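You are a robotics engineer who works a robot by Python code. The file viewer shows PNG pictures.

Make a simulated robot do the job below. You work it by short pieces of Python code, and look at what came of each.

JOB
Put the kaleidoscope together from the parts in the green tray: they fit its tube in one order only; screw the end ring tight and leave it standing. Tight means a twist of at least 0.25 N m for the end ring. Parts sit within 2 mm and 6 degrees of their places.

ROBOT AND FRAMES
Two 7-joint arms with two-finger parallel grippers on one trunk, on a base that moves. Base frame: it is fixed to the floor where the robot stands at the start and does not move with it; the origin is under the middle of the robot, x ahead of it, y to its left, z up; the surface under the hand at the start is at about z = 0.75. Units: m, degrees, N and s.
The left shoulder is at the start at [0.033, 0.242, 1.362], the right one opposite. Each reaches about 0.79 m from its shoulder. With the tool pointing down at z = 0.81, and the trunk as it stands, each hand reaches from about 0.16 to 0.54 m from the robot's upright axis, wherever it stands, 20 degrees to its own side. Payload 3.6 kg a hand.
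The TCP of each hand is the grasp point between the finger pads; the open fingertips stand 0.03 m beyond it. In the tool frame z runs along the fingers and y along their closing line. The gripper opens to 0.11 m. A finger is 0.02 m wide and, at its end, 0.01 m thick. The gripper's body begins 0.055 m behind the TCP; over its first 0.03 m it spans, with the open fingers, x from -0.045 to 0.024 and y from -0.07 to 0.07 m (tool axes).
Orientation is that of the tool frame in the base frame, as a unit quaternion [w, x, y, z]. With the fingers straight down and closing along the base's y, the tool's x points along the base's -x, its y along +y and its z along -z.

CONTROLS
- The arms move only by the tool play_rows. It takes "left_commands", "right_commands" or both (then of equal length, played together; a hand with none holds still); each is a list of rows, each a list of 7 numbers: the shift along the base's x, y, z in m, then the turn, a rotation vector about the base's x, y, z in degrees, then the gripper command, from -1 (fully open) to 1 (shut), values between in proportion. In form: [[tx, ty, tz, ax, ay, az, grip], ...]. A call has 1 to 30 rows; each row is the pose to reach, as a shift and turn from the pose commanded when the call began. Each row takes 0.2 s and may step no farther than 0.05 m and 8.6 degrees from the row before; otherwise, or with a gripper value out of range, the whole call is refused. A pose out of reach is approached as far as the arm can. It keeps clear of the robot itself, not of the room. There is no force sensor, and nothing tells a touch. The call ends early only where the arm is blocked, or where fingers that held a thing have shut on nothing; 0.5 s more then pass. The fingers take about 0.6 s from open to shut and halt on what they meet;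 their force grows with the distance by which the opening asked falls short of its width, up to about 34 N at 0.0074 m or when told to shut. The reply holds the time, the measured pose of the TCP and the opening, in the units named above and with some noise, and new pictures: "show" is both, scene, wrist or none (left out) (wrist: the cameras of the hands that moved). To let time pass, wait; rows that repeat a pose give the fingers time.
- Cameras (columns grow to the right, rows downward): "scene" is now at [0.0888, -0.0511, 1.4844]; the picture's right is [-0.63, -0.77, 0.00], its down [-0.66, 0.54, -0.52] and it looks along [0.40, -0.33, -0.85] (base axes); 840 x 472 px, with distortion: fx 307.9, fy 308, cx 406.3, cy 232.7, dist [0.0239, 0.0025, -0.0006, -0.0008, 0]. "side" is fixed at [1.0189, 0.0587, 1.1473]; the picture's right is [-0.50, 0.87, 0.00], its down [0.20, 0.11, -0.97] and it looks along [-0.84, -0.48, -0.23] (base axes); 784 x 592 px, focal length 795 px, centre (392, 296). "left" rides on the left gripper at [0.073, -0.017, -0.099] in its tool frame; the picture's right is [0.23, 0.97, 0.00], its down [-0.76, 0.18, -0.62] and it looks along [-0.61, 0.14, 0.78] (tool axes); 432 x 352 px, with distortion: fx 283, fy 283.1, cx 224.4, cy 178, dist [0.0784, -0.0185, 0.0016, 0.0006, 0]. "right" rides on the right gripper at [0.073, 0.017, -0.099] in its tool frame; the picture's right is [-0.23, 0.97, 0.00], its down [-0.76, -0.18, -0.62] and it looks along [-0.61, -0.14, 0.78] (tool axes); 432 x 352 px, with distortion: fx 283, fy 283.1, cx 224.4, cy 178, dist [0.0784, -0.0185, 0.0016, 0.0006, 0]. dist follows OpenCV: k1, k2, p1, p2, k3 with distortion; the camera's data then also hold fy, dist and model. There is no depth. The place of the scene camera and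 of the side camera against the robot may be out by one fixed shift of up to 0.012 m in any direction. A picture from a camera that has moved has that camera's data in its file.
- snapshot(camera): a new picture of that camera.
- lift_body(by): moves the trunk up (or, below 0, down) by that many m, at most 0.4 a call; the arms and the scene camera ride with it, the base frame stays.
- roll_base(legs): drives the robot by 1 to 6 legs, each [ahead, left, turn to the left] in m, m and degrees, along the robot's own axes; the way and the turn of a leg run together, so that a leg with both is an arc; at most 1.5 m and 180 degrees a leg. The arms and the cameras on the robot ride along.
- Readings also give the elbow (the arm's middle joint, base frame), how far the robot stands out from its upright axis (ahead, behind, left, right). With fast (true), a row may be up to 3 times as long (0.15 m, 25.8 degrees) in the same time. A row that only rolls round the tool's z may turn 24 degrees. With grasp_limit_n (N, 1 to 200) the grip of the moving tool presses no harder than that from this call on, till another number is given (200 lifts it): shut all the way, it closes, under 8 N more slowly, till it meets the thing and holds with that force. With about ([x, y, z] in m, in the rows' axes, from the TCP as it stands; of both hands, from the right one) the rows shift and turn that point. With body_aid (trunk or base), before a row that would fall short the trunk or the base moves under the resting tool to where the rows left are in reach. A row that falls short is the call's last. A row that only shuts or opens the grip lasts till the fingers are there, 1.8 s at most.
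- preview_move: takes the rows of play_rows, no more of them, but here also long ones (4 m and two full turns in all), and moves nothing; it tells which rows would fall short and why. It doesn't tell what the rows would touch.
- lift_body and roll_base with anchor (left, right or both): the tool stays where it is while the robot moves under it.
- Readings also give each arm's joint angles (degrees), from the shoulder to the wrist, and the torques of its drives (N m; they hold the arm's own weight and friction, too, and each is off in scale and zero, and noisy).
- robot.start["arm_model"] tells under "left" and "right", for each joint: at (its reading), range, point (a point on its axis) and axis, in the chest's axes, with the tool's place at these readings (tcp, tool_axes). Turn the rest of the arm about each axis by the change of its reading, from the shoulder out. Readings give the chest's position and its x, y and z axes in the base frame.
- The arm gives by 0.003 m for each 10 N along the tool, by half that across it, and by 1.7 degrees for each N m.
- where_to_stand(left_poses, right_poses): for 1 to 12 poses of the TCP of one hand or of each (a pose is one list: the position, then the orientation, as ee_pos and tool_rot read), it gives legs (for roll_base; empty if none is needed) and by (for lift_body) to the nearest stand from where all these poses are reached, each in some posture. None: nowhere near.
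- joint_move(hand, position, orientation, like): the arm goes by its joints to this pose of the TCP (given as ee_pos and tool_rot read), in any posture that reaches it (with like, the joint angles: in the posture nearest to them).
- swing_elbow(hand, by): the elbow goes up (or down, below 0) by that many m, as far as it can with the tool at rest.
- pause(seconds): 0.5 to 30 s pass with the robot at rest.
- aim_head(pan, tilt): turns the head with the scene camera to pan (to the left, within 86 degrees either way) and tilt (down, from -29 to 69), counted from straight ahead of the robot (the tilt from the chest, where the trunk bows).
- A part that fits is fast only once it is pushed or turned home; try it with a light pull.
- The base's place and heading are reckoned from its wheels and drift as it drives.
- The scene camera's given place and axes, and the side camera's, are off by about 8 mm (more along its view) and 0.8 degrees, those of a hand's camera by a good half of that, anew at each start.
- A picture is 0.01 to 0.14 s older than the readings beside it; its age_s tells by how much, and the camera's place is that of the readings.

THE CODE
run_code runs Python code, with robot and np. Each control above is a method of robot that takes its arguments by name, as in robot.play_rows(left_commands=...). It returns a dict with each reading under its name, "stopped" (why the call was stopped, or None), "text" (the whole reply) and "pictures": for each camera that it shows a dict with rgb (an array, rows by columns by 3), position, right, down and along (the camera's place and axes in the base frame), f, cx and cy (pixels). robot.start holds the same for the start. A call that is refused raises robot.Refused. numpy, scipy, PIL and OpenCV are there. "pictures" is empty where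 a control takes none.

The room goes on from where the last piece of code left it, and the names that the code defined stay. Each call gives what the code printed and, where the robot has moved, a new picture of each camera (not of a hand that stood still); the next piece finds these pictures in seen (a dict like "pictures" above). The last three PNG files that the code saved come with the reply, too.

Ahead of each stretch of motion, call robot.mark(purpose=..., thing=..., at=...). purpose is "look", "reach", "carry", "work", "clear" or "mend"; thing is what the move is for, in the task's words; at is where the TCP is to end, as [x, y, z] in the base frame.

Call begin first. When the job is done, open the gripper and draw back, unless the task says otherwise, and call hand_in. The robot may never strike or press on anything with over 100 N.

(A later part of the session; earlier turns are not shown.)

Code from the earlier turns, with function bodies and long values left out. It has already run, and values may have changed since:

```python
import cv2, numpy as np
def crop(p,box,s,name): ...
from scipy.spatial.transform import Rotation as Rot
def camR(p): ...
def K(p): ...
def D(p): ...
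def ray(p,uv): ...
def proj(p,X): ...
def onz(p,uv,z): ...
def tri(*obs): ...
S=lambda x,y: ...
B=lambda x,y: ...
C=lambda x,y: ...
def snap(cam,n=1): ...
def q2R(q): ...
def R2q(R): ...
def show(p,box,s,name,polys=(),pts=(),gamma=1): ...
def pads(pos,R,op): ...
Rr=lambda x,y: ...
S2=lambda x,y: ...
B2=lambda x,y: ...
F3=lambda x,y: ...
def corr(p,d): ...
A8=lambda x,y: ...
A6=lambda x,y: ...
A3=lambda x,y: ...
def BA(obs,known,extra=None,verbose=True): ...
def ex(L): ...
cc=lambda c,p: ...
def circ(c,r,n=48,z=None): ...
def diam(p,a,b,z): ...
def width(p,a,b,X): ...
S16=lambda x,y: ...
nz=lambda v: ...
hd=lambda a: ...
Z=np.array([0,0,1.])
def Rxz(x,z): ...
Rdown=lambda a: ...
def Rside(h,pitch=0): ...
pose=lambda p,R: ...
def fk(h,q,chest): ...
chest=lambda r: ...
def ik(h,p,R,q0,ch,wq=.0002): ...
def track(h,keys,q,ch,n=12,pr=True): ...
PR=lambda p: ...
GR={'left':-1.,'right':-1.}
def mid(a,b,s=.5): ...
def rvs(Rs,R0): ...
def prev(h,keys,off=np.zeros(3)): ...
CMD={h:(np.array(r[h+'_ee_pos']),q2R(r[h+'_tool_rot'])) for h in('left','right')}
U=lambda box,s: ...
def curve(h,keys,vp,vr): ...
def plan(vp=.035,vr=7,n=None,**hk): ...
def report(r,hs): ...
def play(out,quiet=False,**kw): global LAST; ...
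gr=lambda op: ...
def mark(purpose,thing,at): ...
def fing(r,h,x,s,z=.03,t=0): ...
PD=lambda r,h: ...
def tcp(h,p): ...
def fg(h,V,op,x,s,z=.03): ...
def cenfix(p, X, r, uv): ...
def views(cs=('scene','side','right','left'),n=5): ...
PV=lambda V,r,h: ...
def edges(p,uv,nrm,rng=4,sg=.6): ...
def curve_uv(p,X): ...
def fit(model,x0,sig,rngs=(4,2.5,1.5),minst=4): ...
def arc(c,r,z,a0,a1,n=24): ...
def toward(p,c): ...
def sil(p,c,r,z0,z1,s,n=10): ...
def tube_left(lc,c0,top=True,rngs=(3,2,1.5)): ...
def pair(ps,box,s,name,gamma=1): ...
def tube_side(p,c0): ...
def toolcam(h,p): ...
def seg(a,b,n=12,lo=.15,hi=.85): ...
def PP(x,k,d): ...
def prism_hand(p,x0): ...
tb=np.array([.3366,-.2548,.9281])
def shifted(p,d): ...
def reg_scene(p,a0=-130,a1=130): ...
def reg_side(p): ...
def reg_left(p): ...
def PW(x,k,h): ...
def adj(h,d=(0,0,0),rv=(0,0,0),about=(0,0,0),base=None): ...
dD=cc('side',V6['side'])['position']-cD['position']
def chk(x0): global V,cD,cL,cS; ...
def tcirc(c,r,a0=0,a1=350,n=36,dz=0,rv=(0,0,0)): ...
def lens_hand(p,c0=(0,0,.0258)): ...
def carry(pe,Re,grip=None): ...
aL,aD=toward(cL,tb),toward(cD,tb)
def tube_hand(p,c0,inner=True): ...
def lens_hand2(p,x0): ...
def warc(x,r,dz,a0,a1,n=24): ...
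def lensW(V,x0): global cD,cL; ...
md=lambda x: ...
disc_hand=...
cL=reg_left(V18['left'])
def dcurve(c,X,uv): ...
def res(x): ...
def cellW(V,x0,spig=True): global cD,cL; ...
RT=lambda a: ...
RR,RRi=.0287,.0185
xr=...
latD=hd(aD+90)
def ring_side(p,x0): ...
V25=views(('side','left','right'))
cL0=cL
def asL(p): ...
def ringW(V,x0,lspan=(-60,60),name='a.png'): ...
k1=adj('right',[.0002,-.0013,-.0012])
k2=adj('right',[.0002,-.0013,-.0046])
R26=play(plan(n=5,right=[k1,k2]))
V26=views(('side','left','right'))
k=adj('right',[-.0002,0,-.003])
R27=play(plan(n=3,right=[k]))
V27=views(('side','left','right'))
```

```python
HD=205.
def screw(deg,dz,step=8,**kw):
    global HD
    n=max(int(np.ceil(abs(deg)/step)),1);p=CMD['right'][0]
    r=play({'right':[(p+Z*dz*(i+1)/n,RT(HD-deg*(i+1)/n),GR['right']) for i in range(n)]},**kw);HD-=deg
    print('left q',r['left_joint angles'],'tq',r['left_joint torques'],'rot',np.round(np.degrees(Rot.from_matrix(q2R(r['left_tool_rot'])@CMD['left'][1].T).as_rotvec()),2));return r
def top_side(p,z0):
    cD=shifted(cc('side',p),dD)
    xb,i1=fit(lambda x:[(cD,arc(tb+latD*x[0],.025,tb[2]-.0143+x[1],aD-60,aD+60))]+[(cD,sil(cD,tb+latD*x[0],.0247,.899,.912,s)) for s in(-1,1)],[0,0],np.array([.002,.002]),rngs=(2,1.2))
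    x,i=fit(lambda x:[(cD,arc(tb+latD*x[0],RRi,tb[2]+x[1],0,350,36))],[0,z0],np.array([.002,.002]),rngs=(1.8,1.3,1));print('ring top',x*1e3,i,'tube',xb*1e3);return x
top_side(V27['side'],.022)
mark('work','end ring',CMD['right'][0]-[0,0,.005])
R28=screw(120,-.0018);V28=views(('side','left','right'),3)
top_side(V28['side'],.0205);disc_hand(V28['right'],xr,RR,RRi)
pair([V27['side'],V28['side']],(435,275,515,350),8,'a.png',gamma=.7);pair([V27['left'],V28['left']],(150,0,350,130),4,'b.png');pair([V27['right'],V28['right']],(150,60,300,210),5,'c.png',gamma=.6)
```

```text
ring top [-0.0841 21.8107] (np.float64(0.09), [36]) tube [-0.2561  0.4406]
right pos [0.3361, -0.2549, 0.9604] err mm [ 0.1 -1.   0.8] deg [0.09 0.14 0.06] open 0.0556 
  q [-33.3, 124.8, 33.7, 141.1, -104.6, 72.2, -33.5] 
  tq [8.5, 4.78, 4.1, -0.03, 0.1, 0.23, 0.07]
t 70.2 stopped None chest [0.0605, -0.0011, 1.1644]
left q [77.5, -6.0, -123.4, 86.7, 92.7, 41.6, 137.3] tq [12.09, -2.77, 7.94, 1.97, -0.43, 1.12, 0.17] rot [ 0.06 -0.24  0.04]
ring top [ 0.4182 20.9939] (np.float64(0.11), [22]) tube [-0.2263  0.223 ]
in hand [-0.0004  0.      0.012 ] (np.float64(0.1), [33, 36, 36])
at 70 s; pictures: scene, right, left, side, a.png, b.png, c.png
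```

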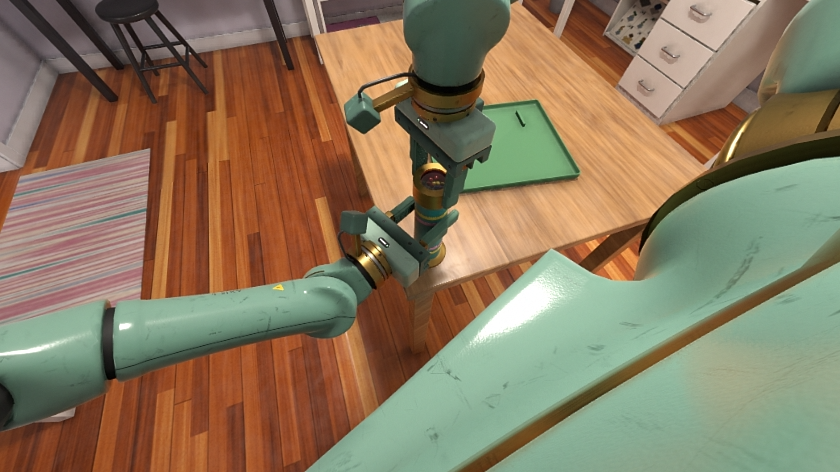

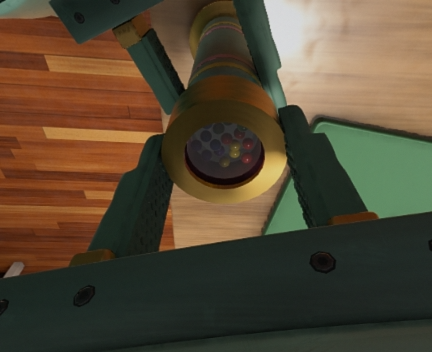

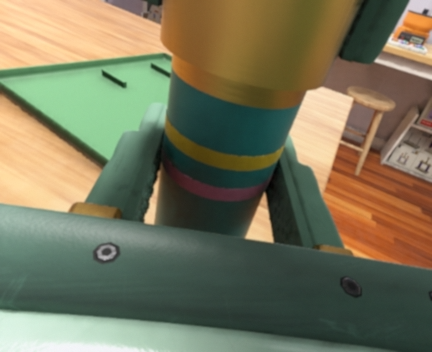

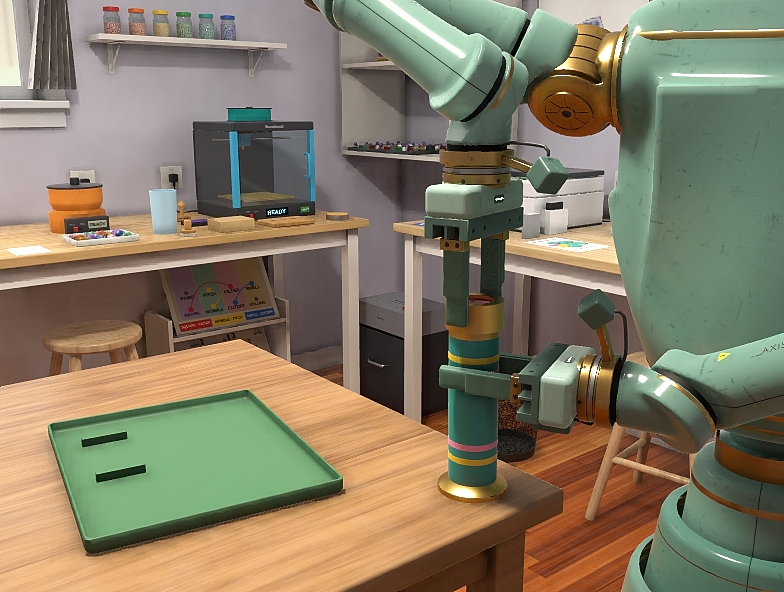

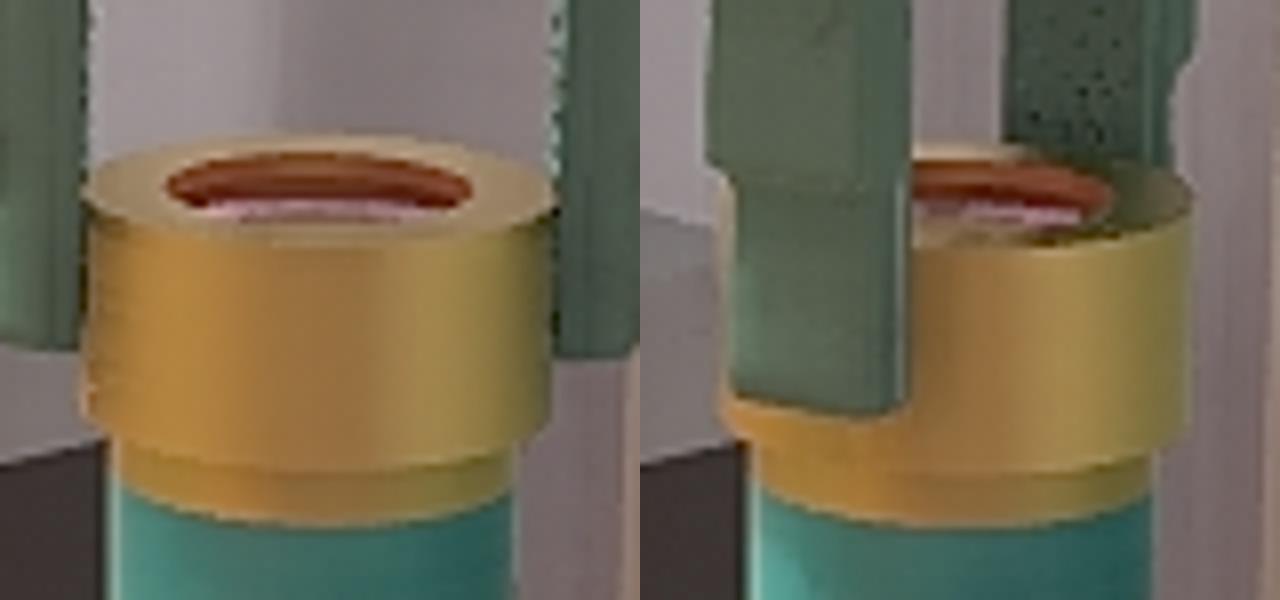

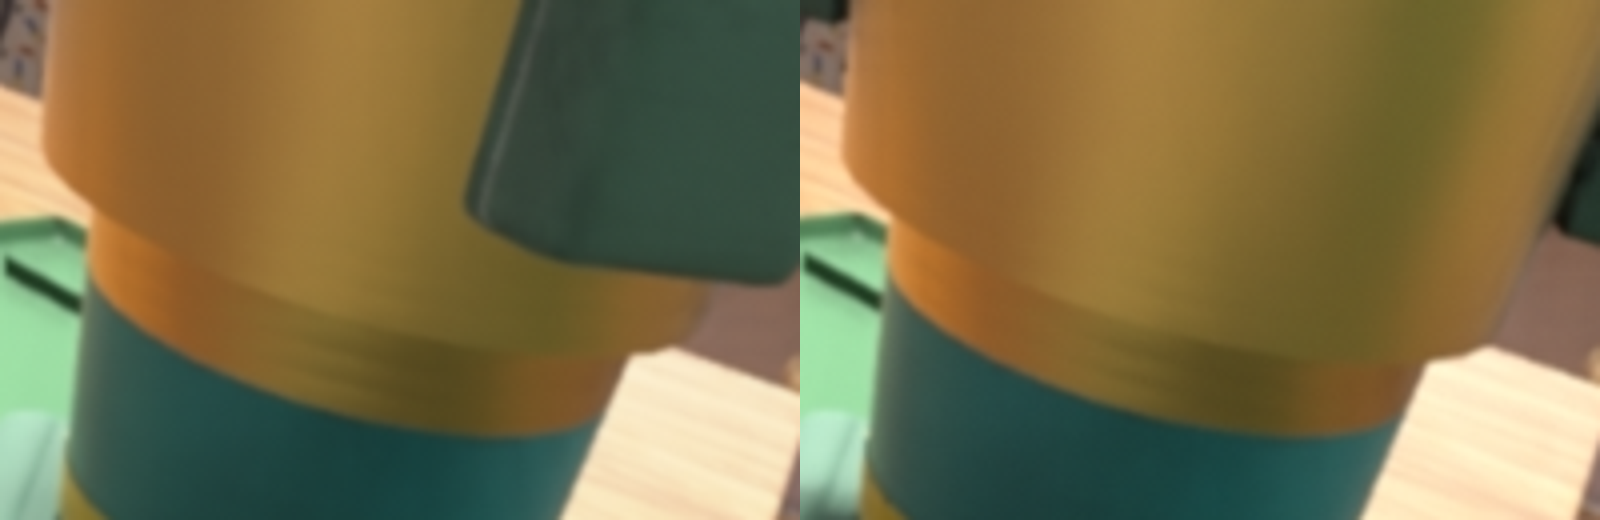

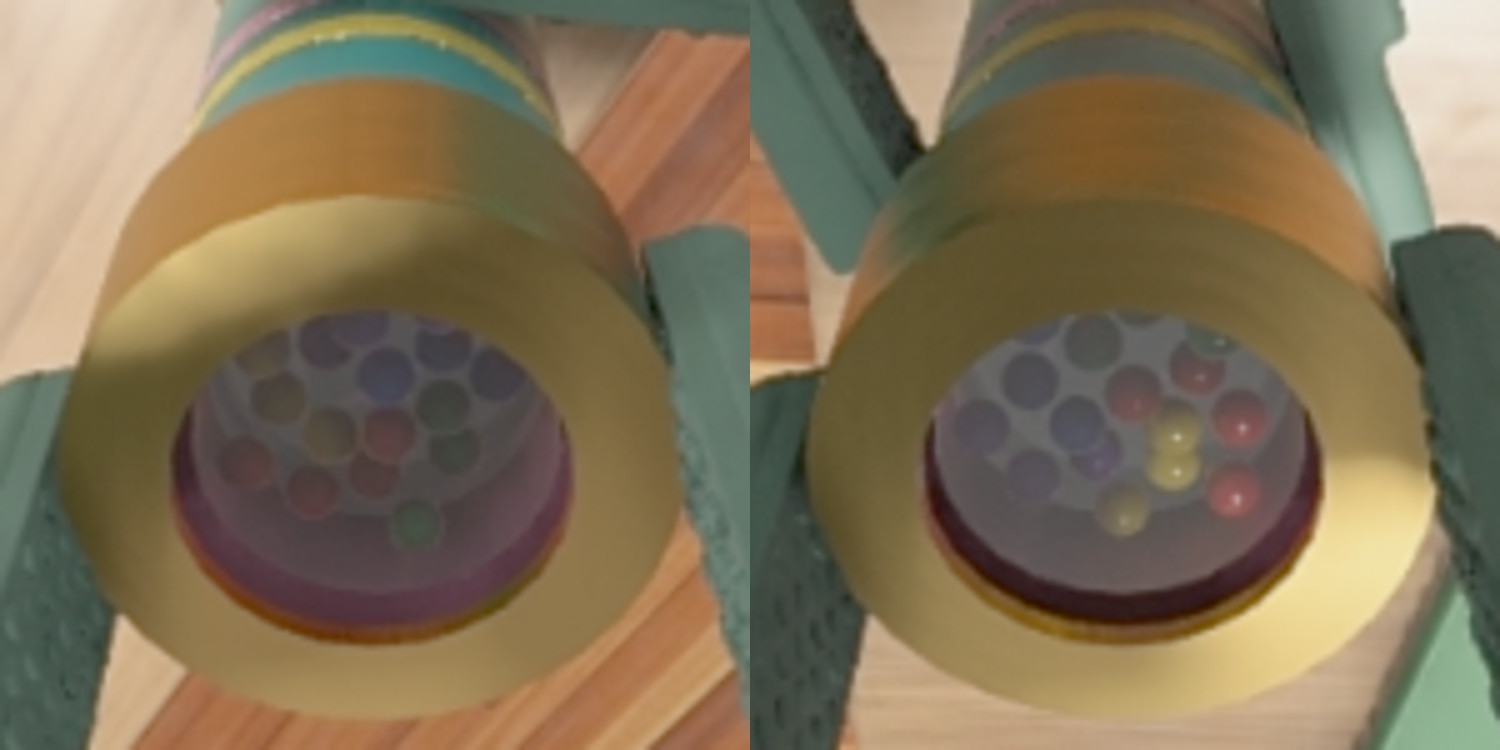

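```python
def depth(p,z0):
    c=asL(p)
    b,i0=fit(lambda x:[(c,arc(tb,.025,tb[2]-.0146+x[0],aL-60,aL+60,40))],[0],np.array([.002]),rngs=(3,1.5))
    x,i=fit(lambda x:[(c,arc(tb+[0,.0003,0],.0291,tb[2]+x[0],aL-65,aL+65,80))],[z0],np.array([.003]),rngs=(3.5,2,1.2),minst=2)
    print('ring bottom mm',np.round((x[0]-b[0])*1e3,2),'band',np.round(b*1e3,2),i);return x[0]
for V,z in((V26,-.003),(V27,-.006),(V28,-.0066)):depth(V['left'],z)
R29=screw(184,-.0016);V29=views(('side','left','right'),3)
zr=depth(V29['left'],-.008);top_side(V29['side'],zr+.0277);disc_hand(V29['right'],xr,RR,RRi)
pair([V28['left'],V29['left']],(150,0,350,130),4,'b.png');pair([V28['right'],V29['right']],(150,60,300,210),5,'c.png',gamma=.6)
```

```text
ring bottom mm -2.26 band [-0.09] (np.float64(0.35), [73])
ring bottom mm -6.13 band [0.29] (np.float64(0.13), [80])
ring bottom mm -6.64 band [0.28] (np.float64(0.12), [79])
right pos [0.3367, -0.2528, 0.9589] err mm [0.7 1.1 0.9] deg [ 0.07 -0.2  -0.08] open 0.0556 
  q [-47.4, 116.8, 50.7, 141.2, -113.3, 86.4, 146.6] 
  tq [8.58, 4.53, 4.81, 0.31, 0.05, 0.22, 0.1]
t 75.2 stopped None chest [0.0608, -0.0, 1.1635]
left q [77.6, -6.0, -123.3, 86.8, 92.8, 41.6, 137.4] tq [12.28, -2.99, 8.76, 2.29, -0.38, 1.11, 0.05] rot [-0.01 -0.07 -0.13]
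ring bottom mm -7.46 band [0.19] (np.float64(0.1), [78])
ring top [ 0.3008 20.0401] (np.float64(0.12), [26]) tube [-0.2142  0.0914]
in hand [-0.0002  0.      0.0117] (np.float64(0.1), [36, 36, 36])
at 75 s; pictures: scene, right, left, side, b.png, c.png
```

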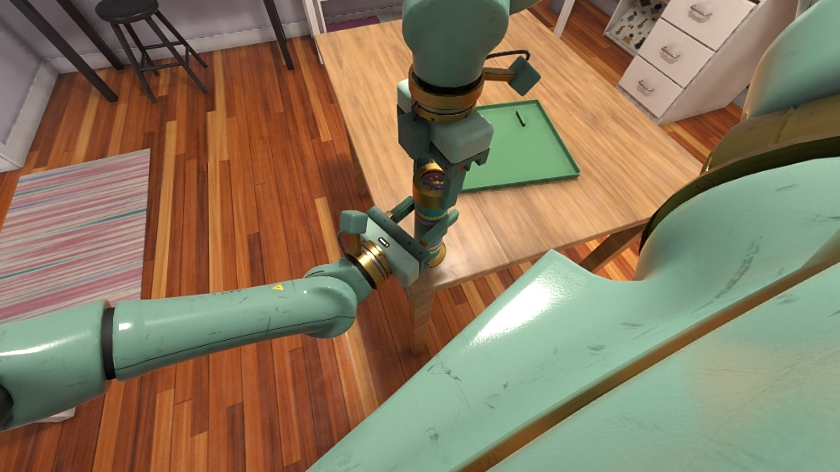

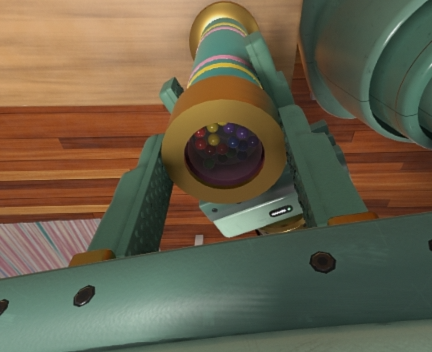

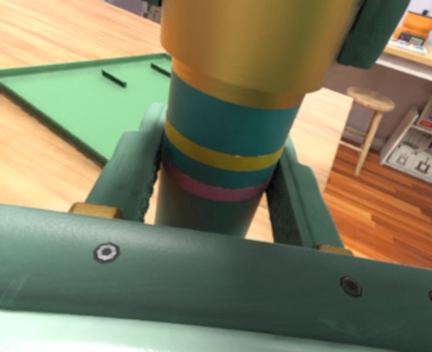

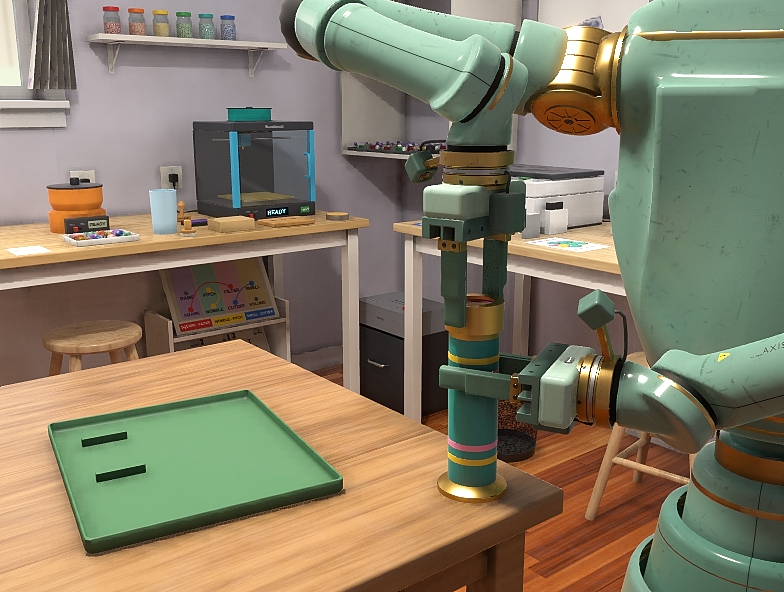

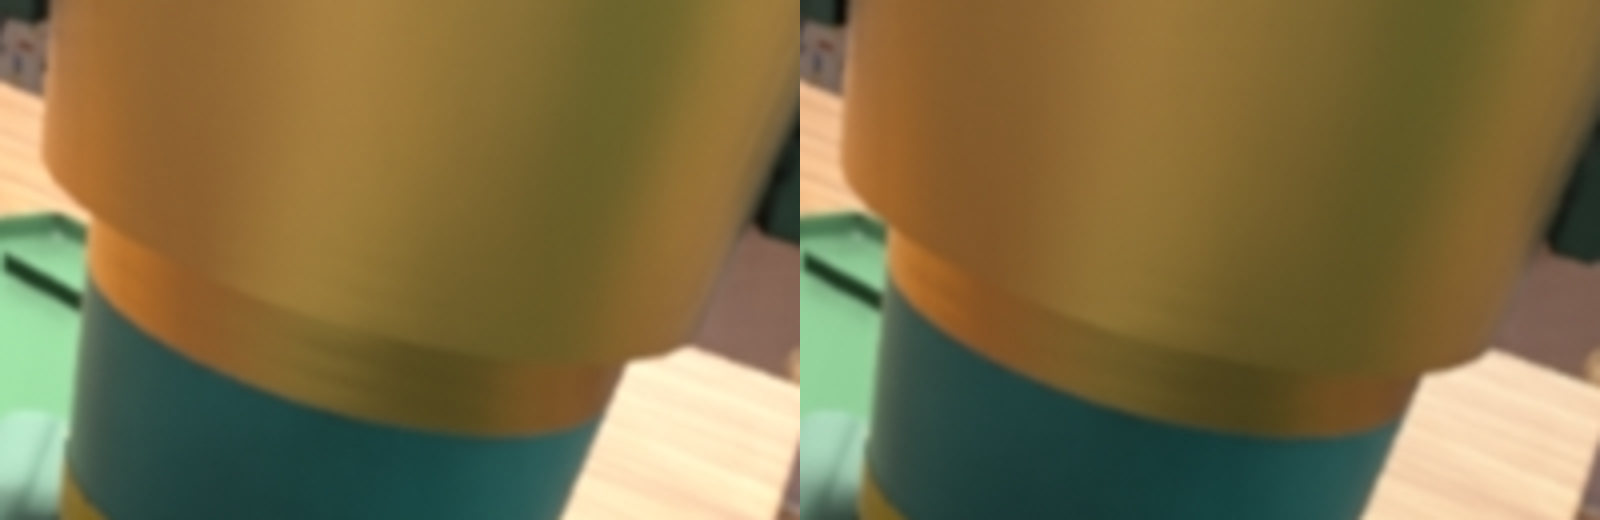

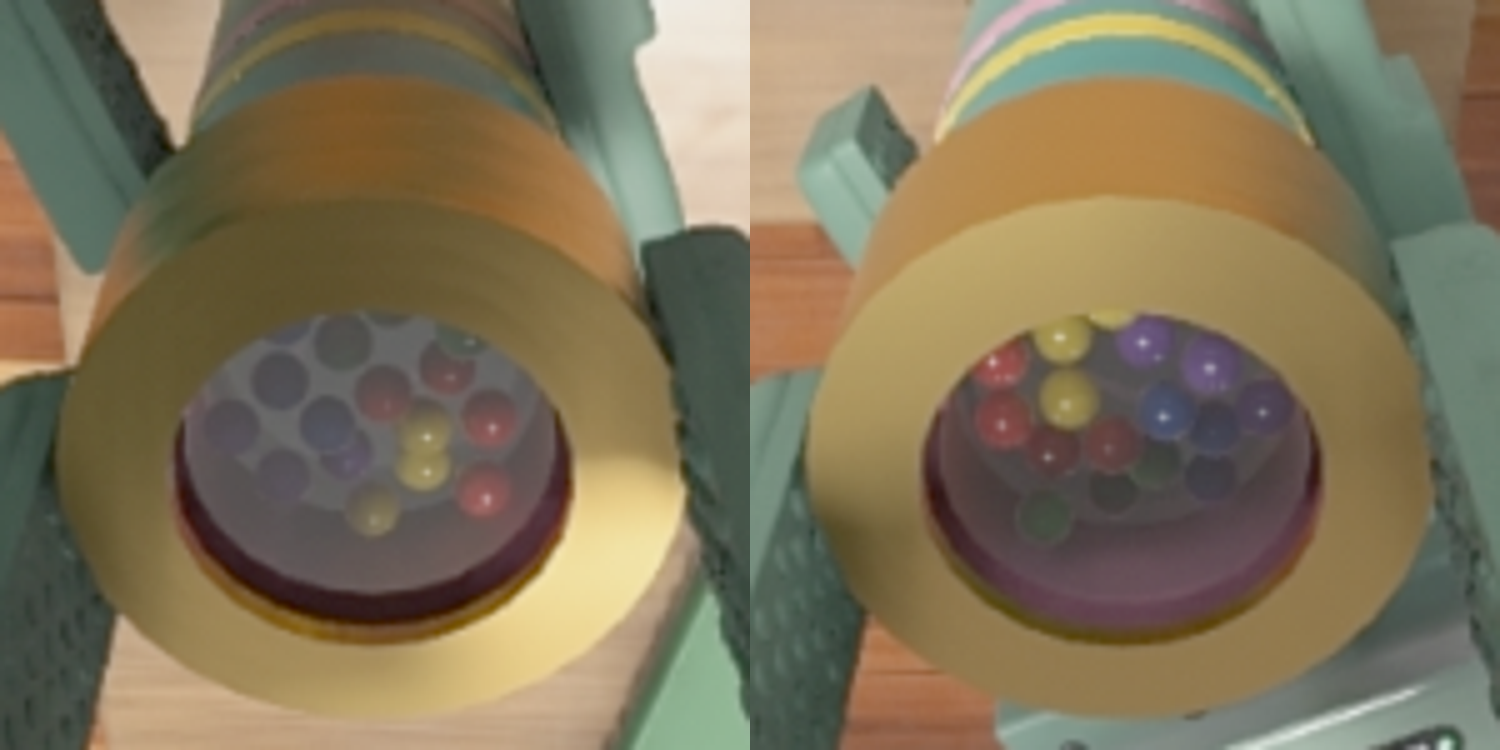

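```python
def rewind(deg,dz,lim):
    global HD
    p,R=CMD['right'];p=p+Z*dz;n=int(np.ceil(deg/22))+1
    wv=np.minimum(np.minimum(np.arange(1,n+1),np.arange(n,0,-1))/2,1);s=np.cumsum(wv)/wv.sum()
    rows=[(p,R,gr(.07))]+[(p,RT(HD+deg*a),gr(.07)) for a in s]
    mark('reach','end ring',p);r=play({'right':rows+[(p,RT(HD+deg),1.)]},grasp_limit_n=lim);HD+=deg;return r
def screw2(deg,step=16):
    mark('work','end ring',CMD['right'][0]-Z*deg/360*.00155)
    try: return screw(deg,-deg/360*.00155,step)
    except robot.Refused as e:
        print('refused',str(e)[:120]);return screw(deg,0,step)
r=rewind(304,.0015,10);zr=depth(snap('left',3),zr);disc_hand(snap('right',2),xr,RR,RRi)
for i in range(2):
    if r['stopped'] or abs(r['right_joint torques'][6])>.22:break
    r=screw2(152);zr=depth(snap('left',4),zr-.0006)
```

```text
right pos [0.336, -0.2543, 0.96] err mm [ 0.  -0.4  0.5] deg [ 0.1  -0.12  0.07] open 0.0565 
  q [-27.7, 130.7, 26.2, 141.1, -99.5, 63.5, -151.5] 
  tq [9.73, 5.01, 4.76, -1.07, -0.17, 0.03, 0.02]
t 80.0 stopped None chest [0.0629, -0.0005, 1.1634]
ring bottom mm -7.46 band [0.16] (np.float64(0.11), [79])
in hand [-0.0001 -0.      0.0111] (np.float64(0.1), [32, 36, 36])
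right pos [0.3373, -0.2531, 0.9583] err mm [ 1.3  0.8 -0.5] deg [ 0.11  0.26 -0.18] open 0.056 
  q [-36.1, 123.0, 36.7, 140.9, -106.6, 75.1, -1.8] 
  tq [8.59, 4.68, 5.06, -0.9, -0.22, -0.17, 0.06]
t 82.4 stopped None chest [0.06, -0.0006, 1.1631]
left q [77.5, -5.9, -123.4, 86.7, 92.6, 41.6, 137.7] tq [12.85, -4.32, 8.14, 2.74, -0.52, 0.82, 0.09] rot [ 0.1   0.16 -0.02]
ring bottom mm -8.09 band [0.15] (np.float64(0.11), [77])
right pos [0.3373, -0.2526, 0.9579] err mm [ 1.3  1.3 -0.3] deg [-0.06  0.14 -0.17] open 0.056 
  q [-48.1, 117.0, 51.3, 141.0, -113.4, 86.8, 146.8] 
  tq [8.75, 4.57, 5.55, -0.28, -0.02, -0.01, 0.1]
t 84.9 stopped None chest [0.061, -0.0016, 1.1625]
left q [77.7, -5.9, -123.2, 87.0, 93.0, 41.5, 137.3] tq [12.08, -2.78, 8.23, 2.32, -0.46, 0.87, 0.0] rot [-0.02  0.16 -0.13]
ring bottom mm -8.73 band [0.22] (np.float64(0.12), [78])
at 85 s; pictures: scene, left, side
```

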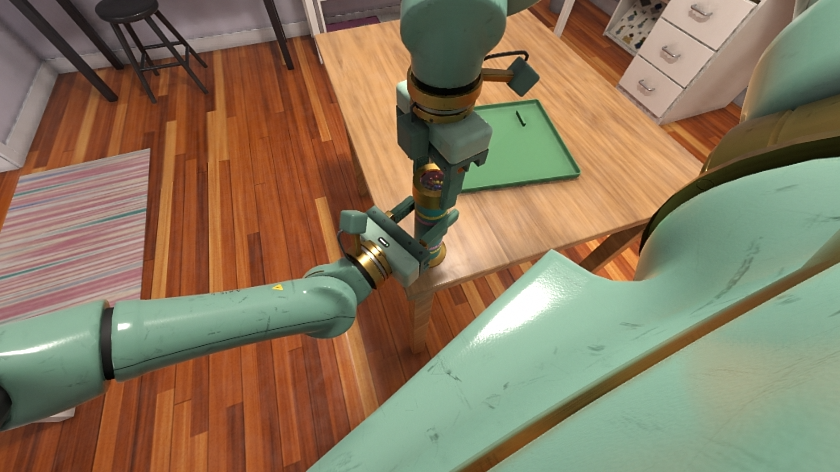

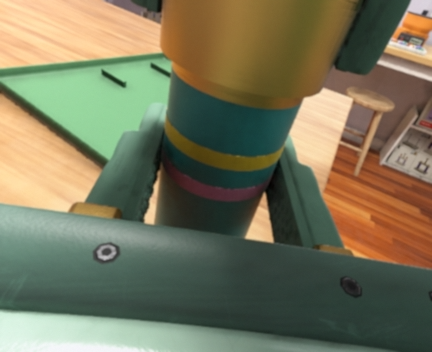

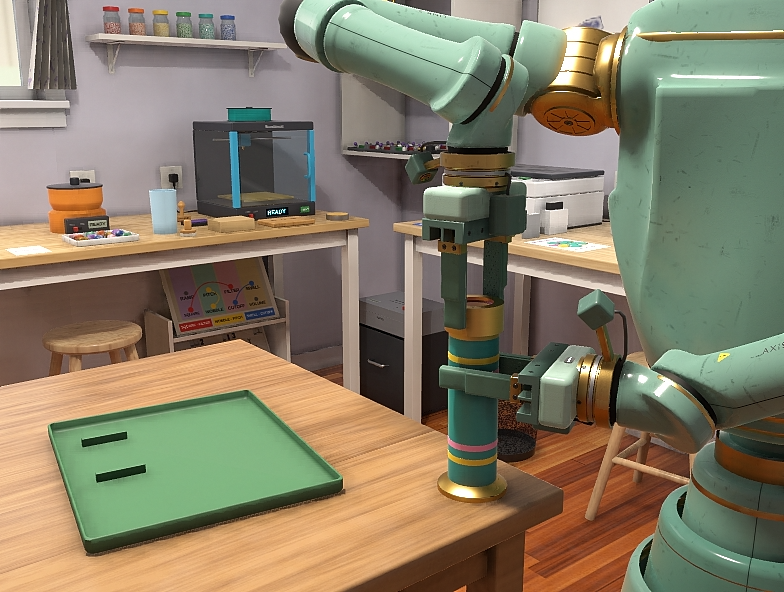

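```python
r=rewind(304,0,10);zr=depth(snap('left',3),zr)
for d in(128,88,88):
    if r['stopped'] or abs(r['right_joint torques'][6])>.2:break
    r=screw2(d);zr=depth(snap('left',4),zr-.0003)
V30=views(('side','left','right'),3);top_side(V30['side'],zr+.0275);print(HD)
show(V30['right'],(150,60,300,210),6,'a.png',gamma=.6);show(V30['side'],(435,275,515,350),12,'b.png',gamma=.7)
```

```text
right pos [0.3372, -0.2529, 0.9578] err mm [ 1.2  1.  -0.4] deg [-0.23  0.27 -0.18] open 0.0566 
  q [-27.7, 131.4, 25.9, 141.0, -99.1, 62.9, -151.0] 
  tq [9.19, 5.27, 4.75, -0.62, 0.06, 0.01, 0.07]
t 90.1 stopped None chest [0.0612, -0.0014, 1.1623]
ring bottom mm -8.71 band [0.27] (np.float64(0.11), [78])
right pos [0.3352, -0.2538, 0.9574] err mm [-0.8  0.1 -0.2] deg [-0.06  0.12 -0.07] open 0.0558 
  q [-34.2, 124.5, 34.5, 141.1, -105.5, 72.9, -25.2] 
  tq [8.85, 5.53, 5.43, -0.52, 0.31, 0.08, 0.12]
t 92.1 stopped None chest [0.061, -0.0014, 1.1626]
left q [77.7, -5.9, -123.2, 87.0, 93.1, 41.5, 137.2] tq [12.09, -2.67, 8.35, 2.11, -0.41, 1.03, 0.08] rot [ 0.16 -0.01 -0.07]
ring bottom mm -9.26 band [0.27] (np.float64(0.11), [78])
right pos [0.3354, -0.254, 0.9572] err mm [-0.6 -0.1 -0.1] deg [ 0.18  0.06 -0.02] open 0.0558 
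  q [-41.2, 119.9, 42.7, 140.9, -110.0, 80.1, 60.7] 
  tq [9.22, 4.45, 5.45, -0.62, -0.07, -0.16, -0.05]
t 93.7 stopped None chest [0.0611, -0.0012, 1.1638]
left q [77.6, -5.9, -123.3, 86.7, 92.7, 41.5, 137.6] tq [11.78, -3.49, 7.47, 2.31, -0.42, 0.72, 0.05] rot [ 0.04  0.1  -0.07]
ring bottom mm -9.62 band [0.27] (np.float64(0.11), [79])
right pos [0.3351, -0.2536, 0.9569] err mm [-0.9  0.3  0. ] deg [-0.15  0.06 -0.33] open 0.0558 
  q [-46.9, 117.5, 49.4, 141.1, -113.2, 85.3, 147.6] 
  tq [8.55, 4.72, 5.6, 0.14, 0.0, 0.05, 0.06]
t 95.4 stopped None chest [0.0612, -0.001, 1.1638]
left q [77.6, -5.9, -123.3, 86.8, 92.7, 41.5, 137.4] tq [12.18, -2.4, 7.67, 2.05, -0.19, 0.96, 0.11] rot [ 0.05 -0.13 -0.07]
ring bottom mm -10.0 band [0.26] (np.float64(0.11), [78])
ring top [ 0.1171 18.0316] (np.float64(0.17), [26]) tube [-0.4005  0.4753]
-99.0
at 95 s; pictures: scene, left, side, a.png, b.png
```

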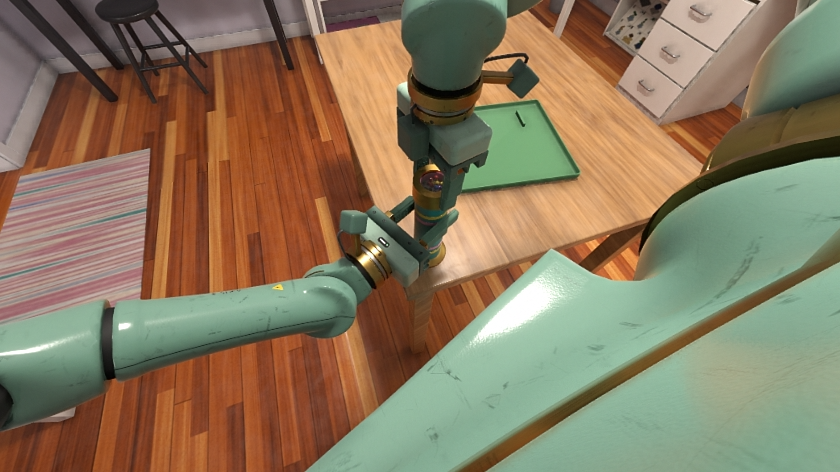

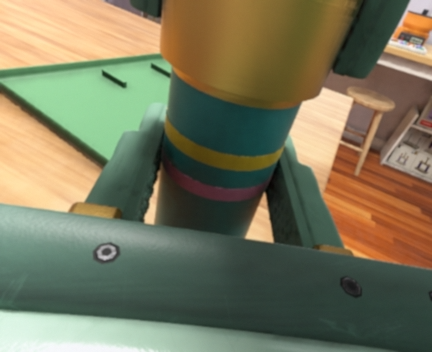

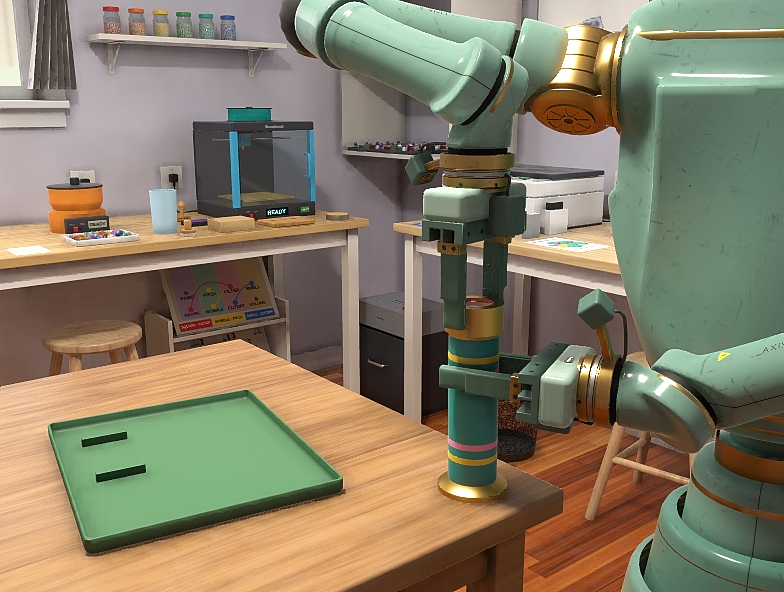

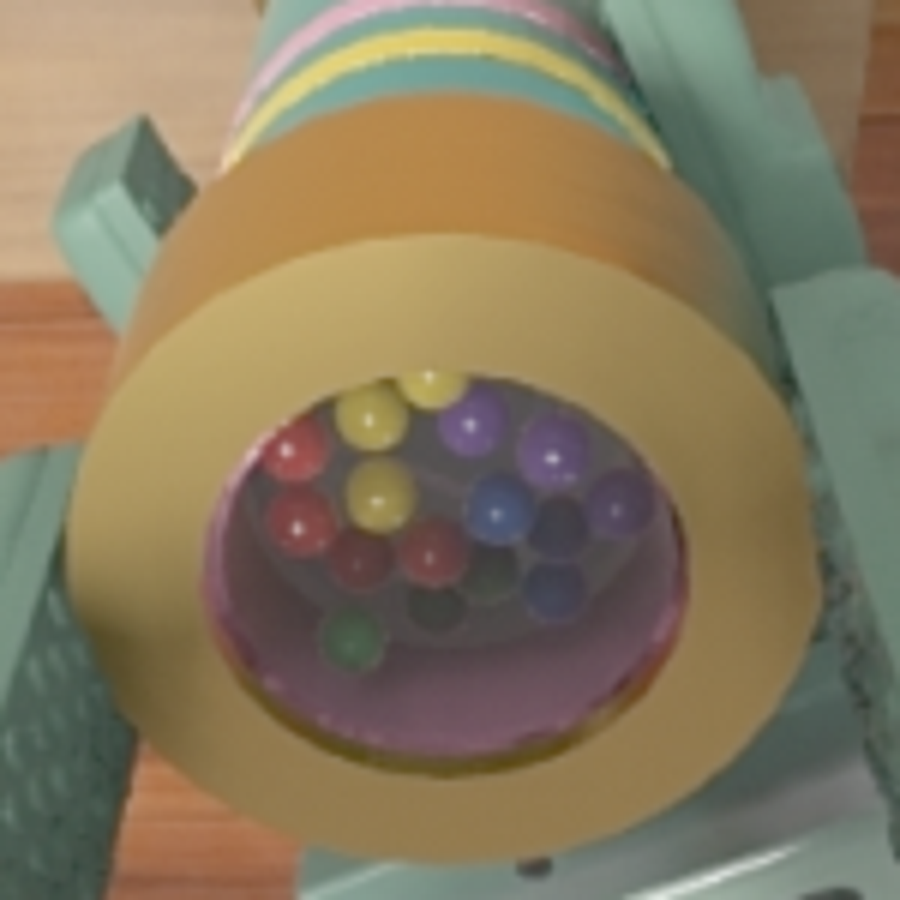

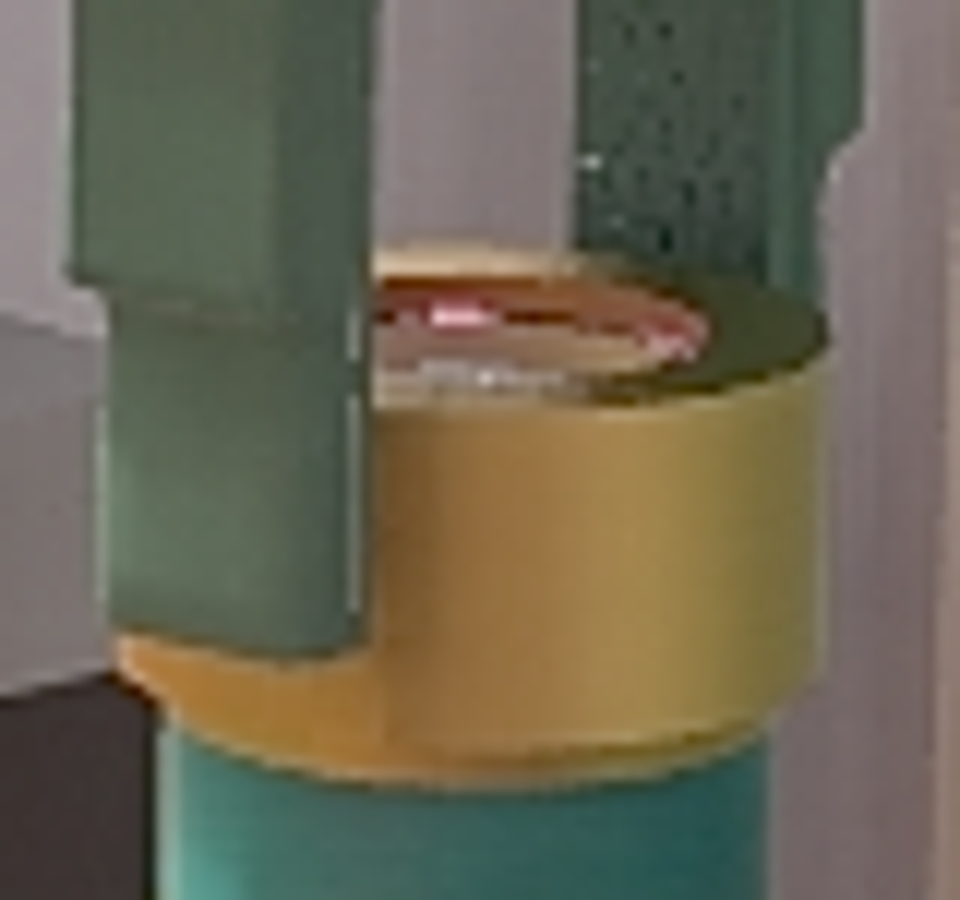

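```python
r=rewind(260,0,12);zr=depth(snap('left',3),zr)
for d in(80,48,40,32,32,28):
    if r['stopped'] or abs(r['right_joint torques'][6])>.2:break
    r=screw2(d,12);zr=depth(snap('left',4),zr-.0002)
V31=views(('side','left','right'),3);top_side(V31['side'],zr+.0275);print(HD)
show(V31['right'],(150,60,300,210),6,'a.png',gamma=.6);show(V31['side'],(435,275,515,350),12,'b.png',gamma=.7)
```

```text
right pos [0.3352, -0.2536, 0.9569] err mm [-0.8  0.3  0. ] deg [ 0.17 -0.09 -0.  ] open 0.0576 
  q [-29.7, 128.9, 28.2, 141.1, -101.6, 65.7, -107.3] 
  tq [8.33, 5.52, 4.78, -0.65, -0.03, -0.13, 0.03]
t 100.3 stopped None chest [0.0614, 0.0002, 1.1629]
ring bottom mm -10.0 band [0.24] (np.float64(0.12), [79])
right pos [0.3378, -0.2536, 0.9567] err mm [1.8 0.3 0.2] deg [ 0.11  0.29 -0.08] open 0.0576 
  q [-34.2, 124.6, 34.1, 140.9, -105.3, 72.4, -29.2] 
  tq [8.69, 5.46, 4.83, -1.09, -0.25, -0.05, -0.03]
t 102.0 stopped None chest [0.0615, 0.0004, 1.1629]
left q [77.7, -6.0, -123.2, 86.9, 93.1, 41.4, 137.4] tq [11.71, -3.29, 8.19, 2.63, -0.59, 0.94, 0.01] rot [ 0.15  0.22 -0.07]
ring bottom mm -10.33 band [0.24] (np.float64(0.11), [79])
right pos [0.3373, -0.2535, 0.9565] err mm [1.3 0.4 0.2] deg [ 0.32 -0.02 -0.23] open 0.0576 
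  q [-36.8, 122.3, 37.4, 141.1, -107.4, 75.6, 18.3] 
  tq [8.08, 5.49, 4.84, -0.19, -0.11, -0.05, 0.05]
t 103.2 stopped None chest [0.0615, 0.0002, 1.1627]
left q [77.7, -5.9, -123.2, 87.0, 93.0, 41.5, 137.2] tq [12.0, -2.84, 8.52, 2.21, -0.43, 1.03, 0.06] rot [ 0.1   0.05 -0.01]
ring bottom mm -10.53 band [0.24] (np.float64(0.11), [79])
right pos [0.3374, -0.2532, 0.9563] err mm [1.4 0.7 0.1] deg [ 0.18  0.08 -0.11] open 0.0576 
  q [-40.1, 120.7, 40.9, 140.9, -109.4, 78.5, 57.5] 
  tq [8.01, 5.45, 5.0, -0.5, -0.03, -0.1, 0.02]
t 104.5 stopped None chest [0.0614, -0.0002, 1.1636]
left q [77.5, -5.9, -123.4, 86.7, 92.5, 41.6, 137.7] tq [12.32, -2.78, 8.62, 2.25, -0.36, 1.03, 0.05] rot [ 0.04  0.1  -0.07]
ring bottom mm -10.7 band [0.25] (np.float64(0.18), [80])
right pos [0.3365, -0.2535, 0.9557] err mm [ 0.5  0.4 -0.3] deg [ 0.18 -0.08  0.35] open 0.0575 
  q [-41.4, 119.3, 43.3, 141.4, -110.5, 80.8, 88.1] 
  tq [7.99, 5.0, 4.76, -0.2, -0.04, 0.26, 0.3]
t 105.5 stopped None chest [0.0629, 0.0002, 1.1618]
left q [78.0, -5.9, -123.2, 87.2, 92.9, 41.2, 137.6] tq [12.59, -2.38, 8.93, 2.23, -0.39, 1.32, 0.09] rot [ 0.17 -0.12 -0.41]
ring bottom mm -10.73 band [0.18] (np.float64(0.1), [80])
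ring top [ 1.3815 16.9157] (np.float64(0.23), [22]) tube [-0.6423  0.1997]
-39.0
at 105 s; pictures: scene, right, left, side, a.png, b.png
```

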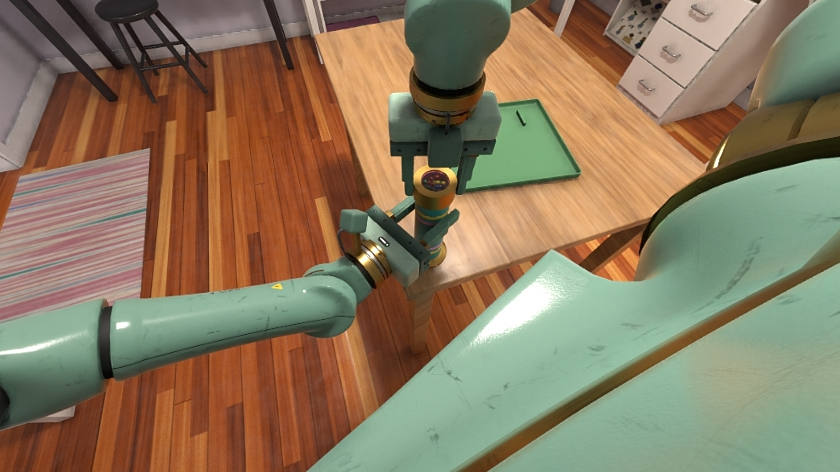

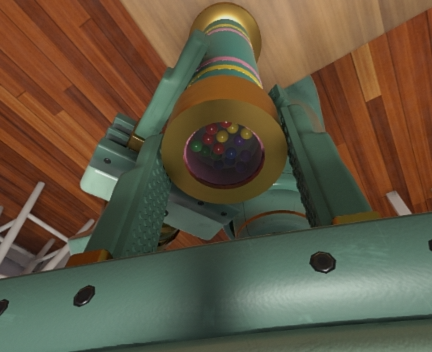

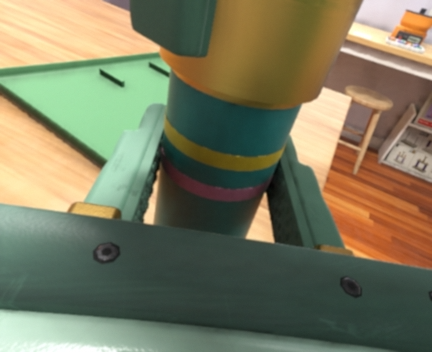

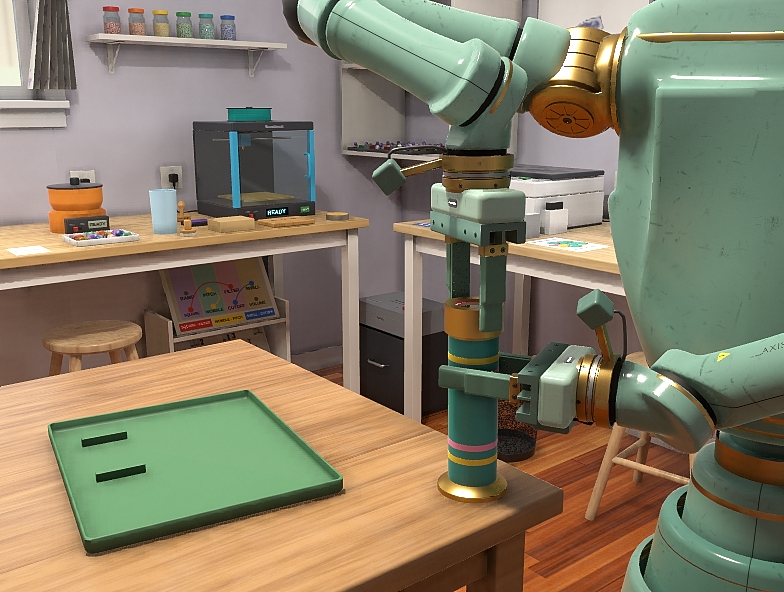

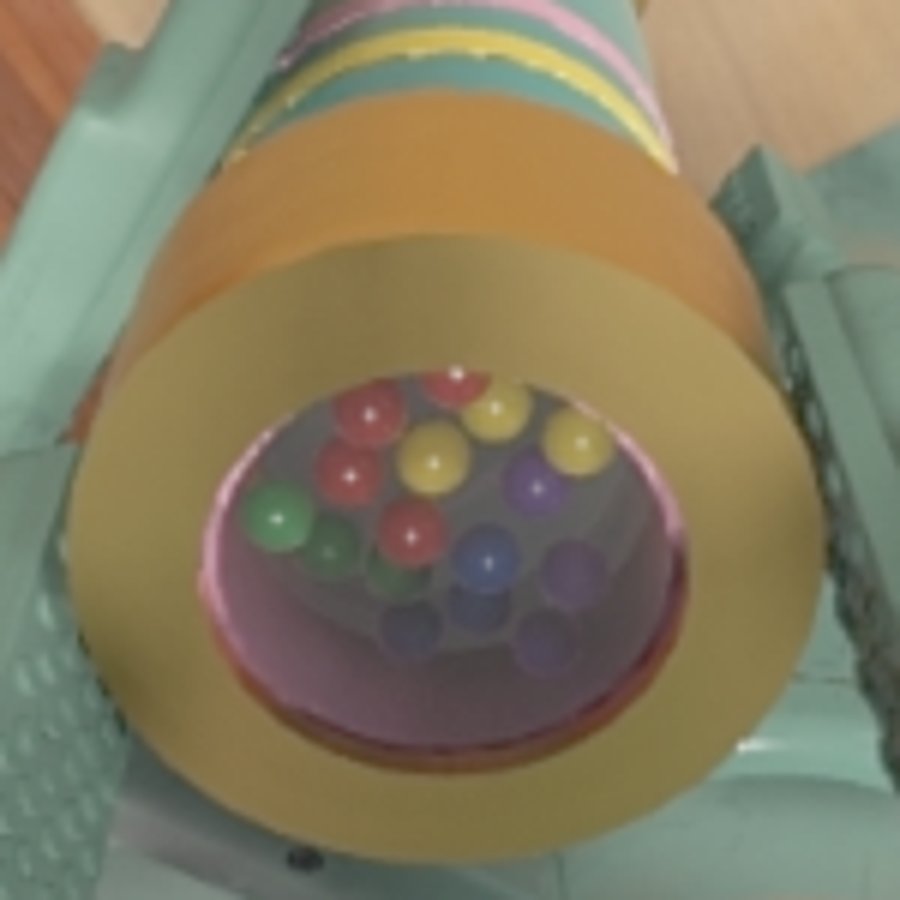

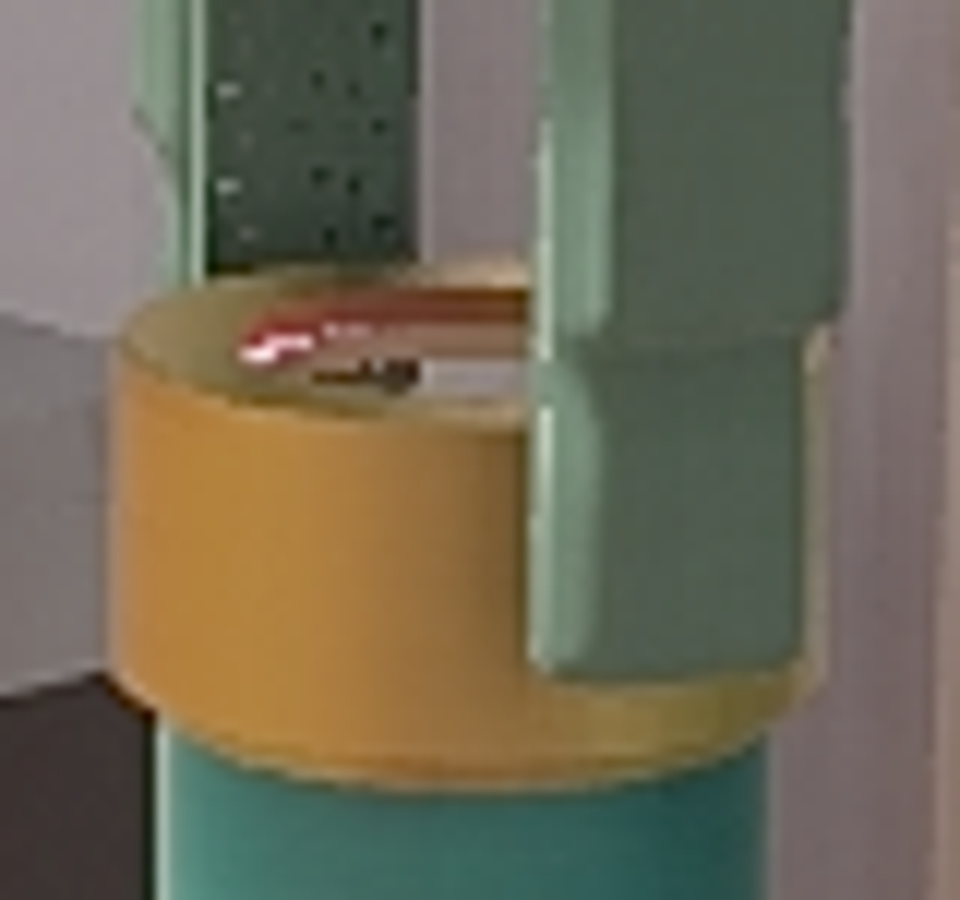

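```python
p,R=CMD['right'];mark('work','end ring',p)
lrow=(*CMD['left'],1.)
r=play({'right':[(p,R,1.),(p,RT(HD-1),1.),(p,RT(HD-2.5),1.),(p,RT(HD-4),1.)],'left':[lrow]*4},grasp_limit_n=30);HD-=4
zr=depth(snap('left',4),zr)
```

```text
right pos [0.3364, -0.2529, 0.9563] err mm [0.4 1.  0.3] deg [0.15 0.15 0.65] open 0.0572 
  q [-41.7, 119.4, 43.6, 141.2, -110.5, 81.0, 91.9] 
  tq [7.86, 5.11, 5.13, -0.32, 0.3, -0.03, 0.34]
left pos [0.3353, -0.2461, 0.8762] err mm [-1.7  0.6 -0.8] deg [ 0.05 -0.01 -0.64] open 0.0492 
  q [78.0, -5.8, -123.2, 87.3, 92.6, 41.2, 137.8] 
  tq [12.39, -3.15, 9.39, 2.24, -0.26, 1.28, 0.05]
t 106.6 stopped None chest [0.063, 0.0005, 1.1618]
ring bottom mm -10.72 band [0.14] (np.float64(0.11), [79])
at 107 s; pictures: scene, right, left, side
```

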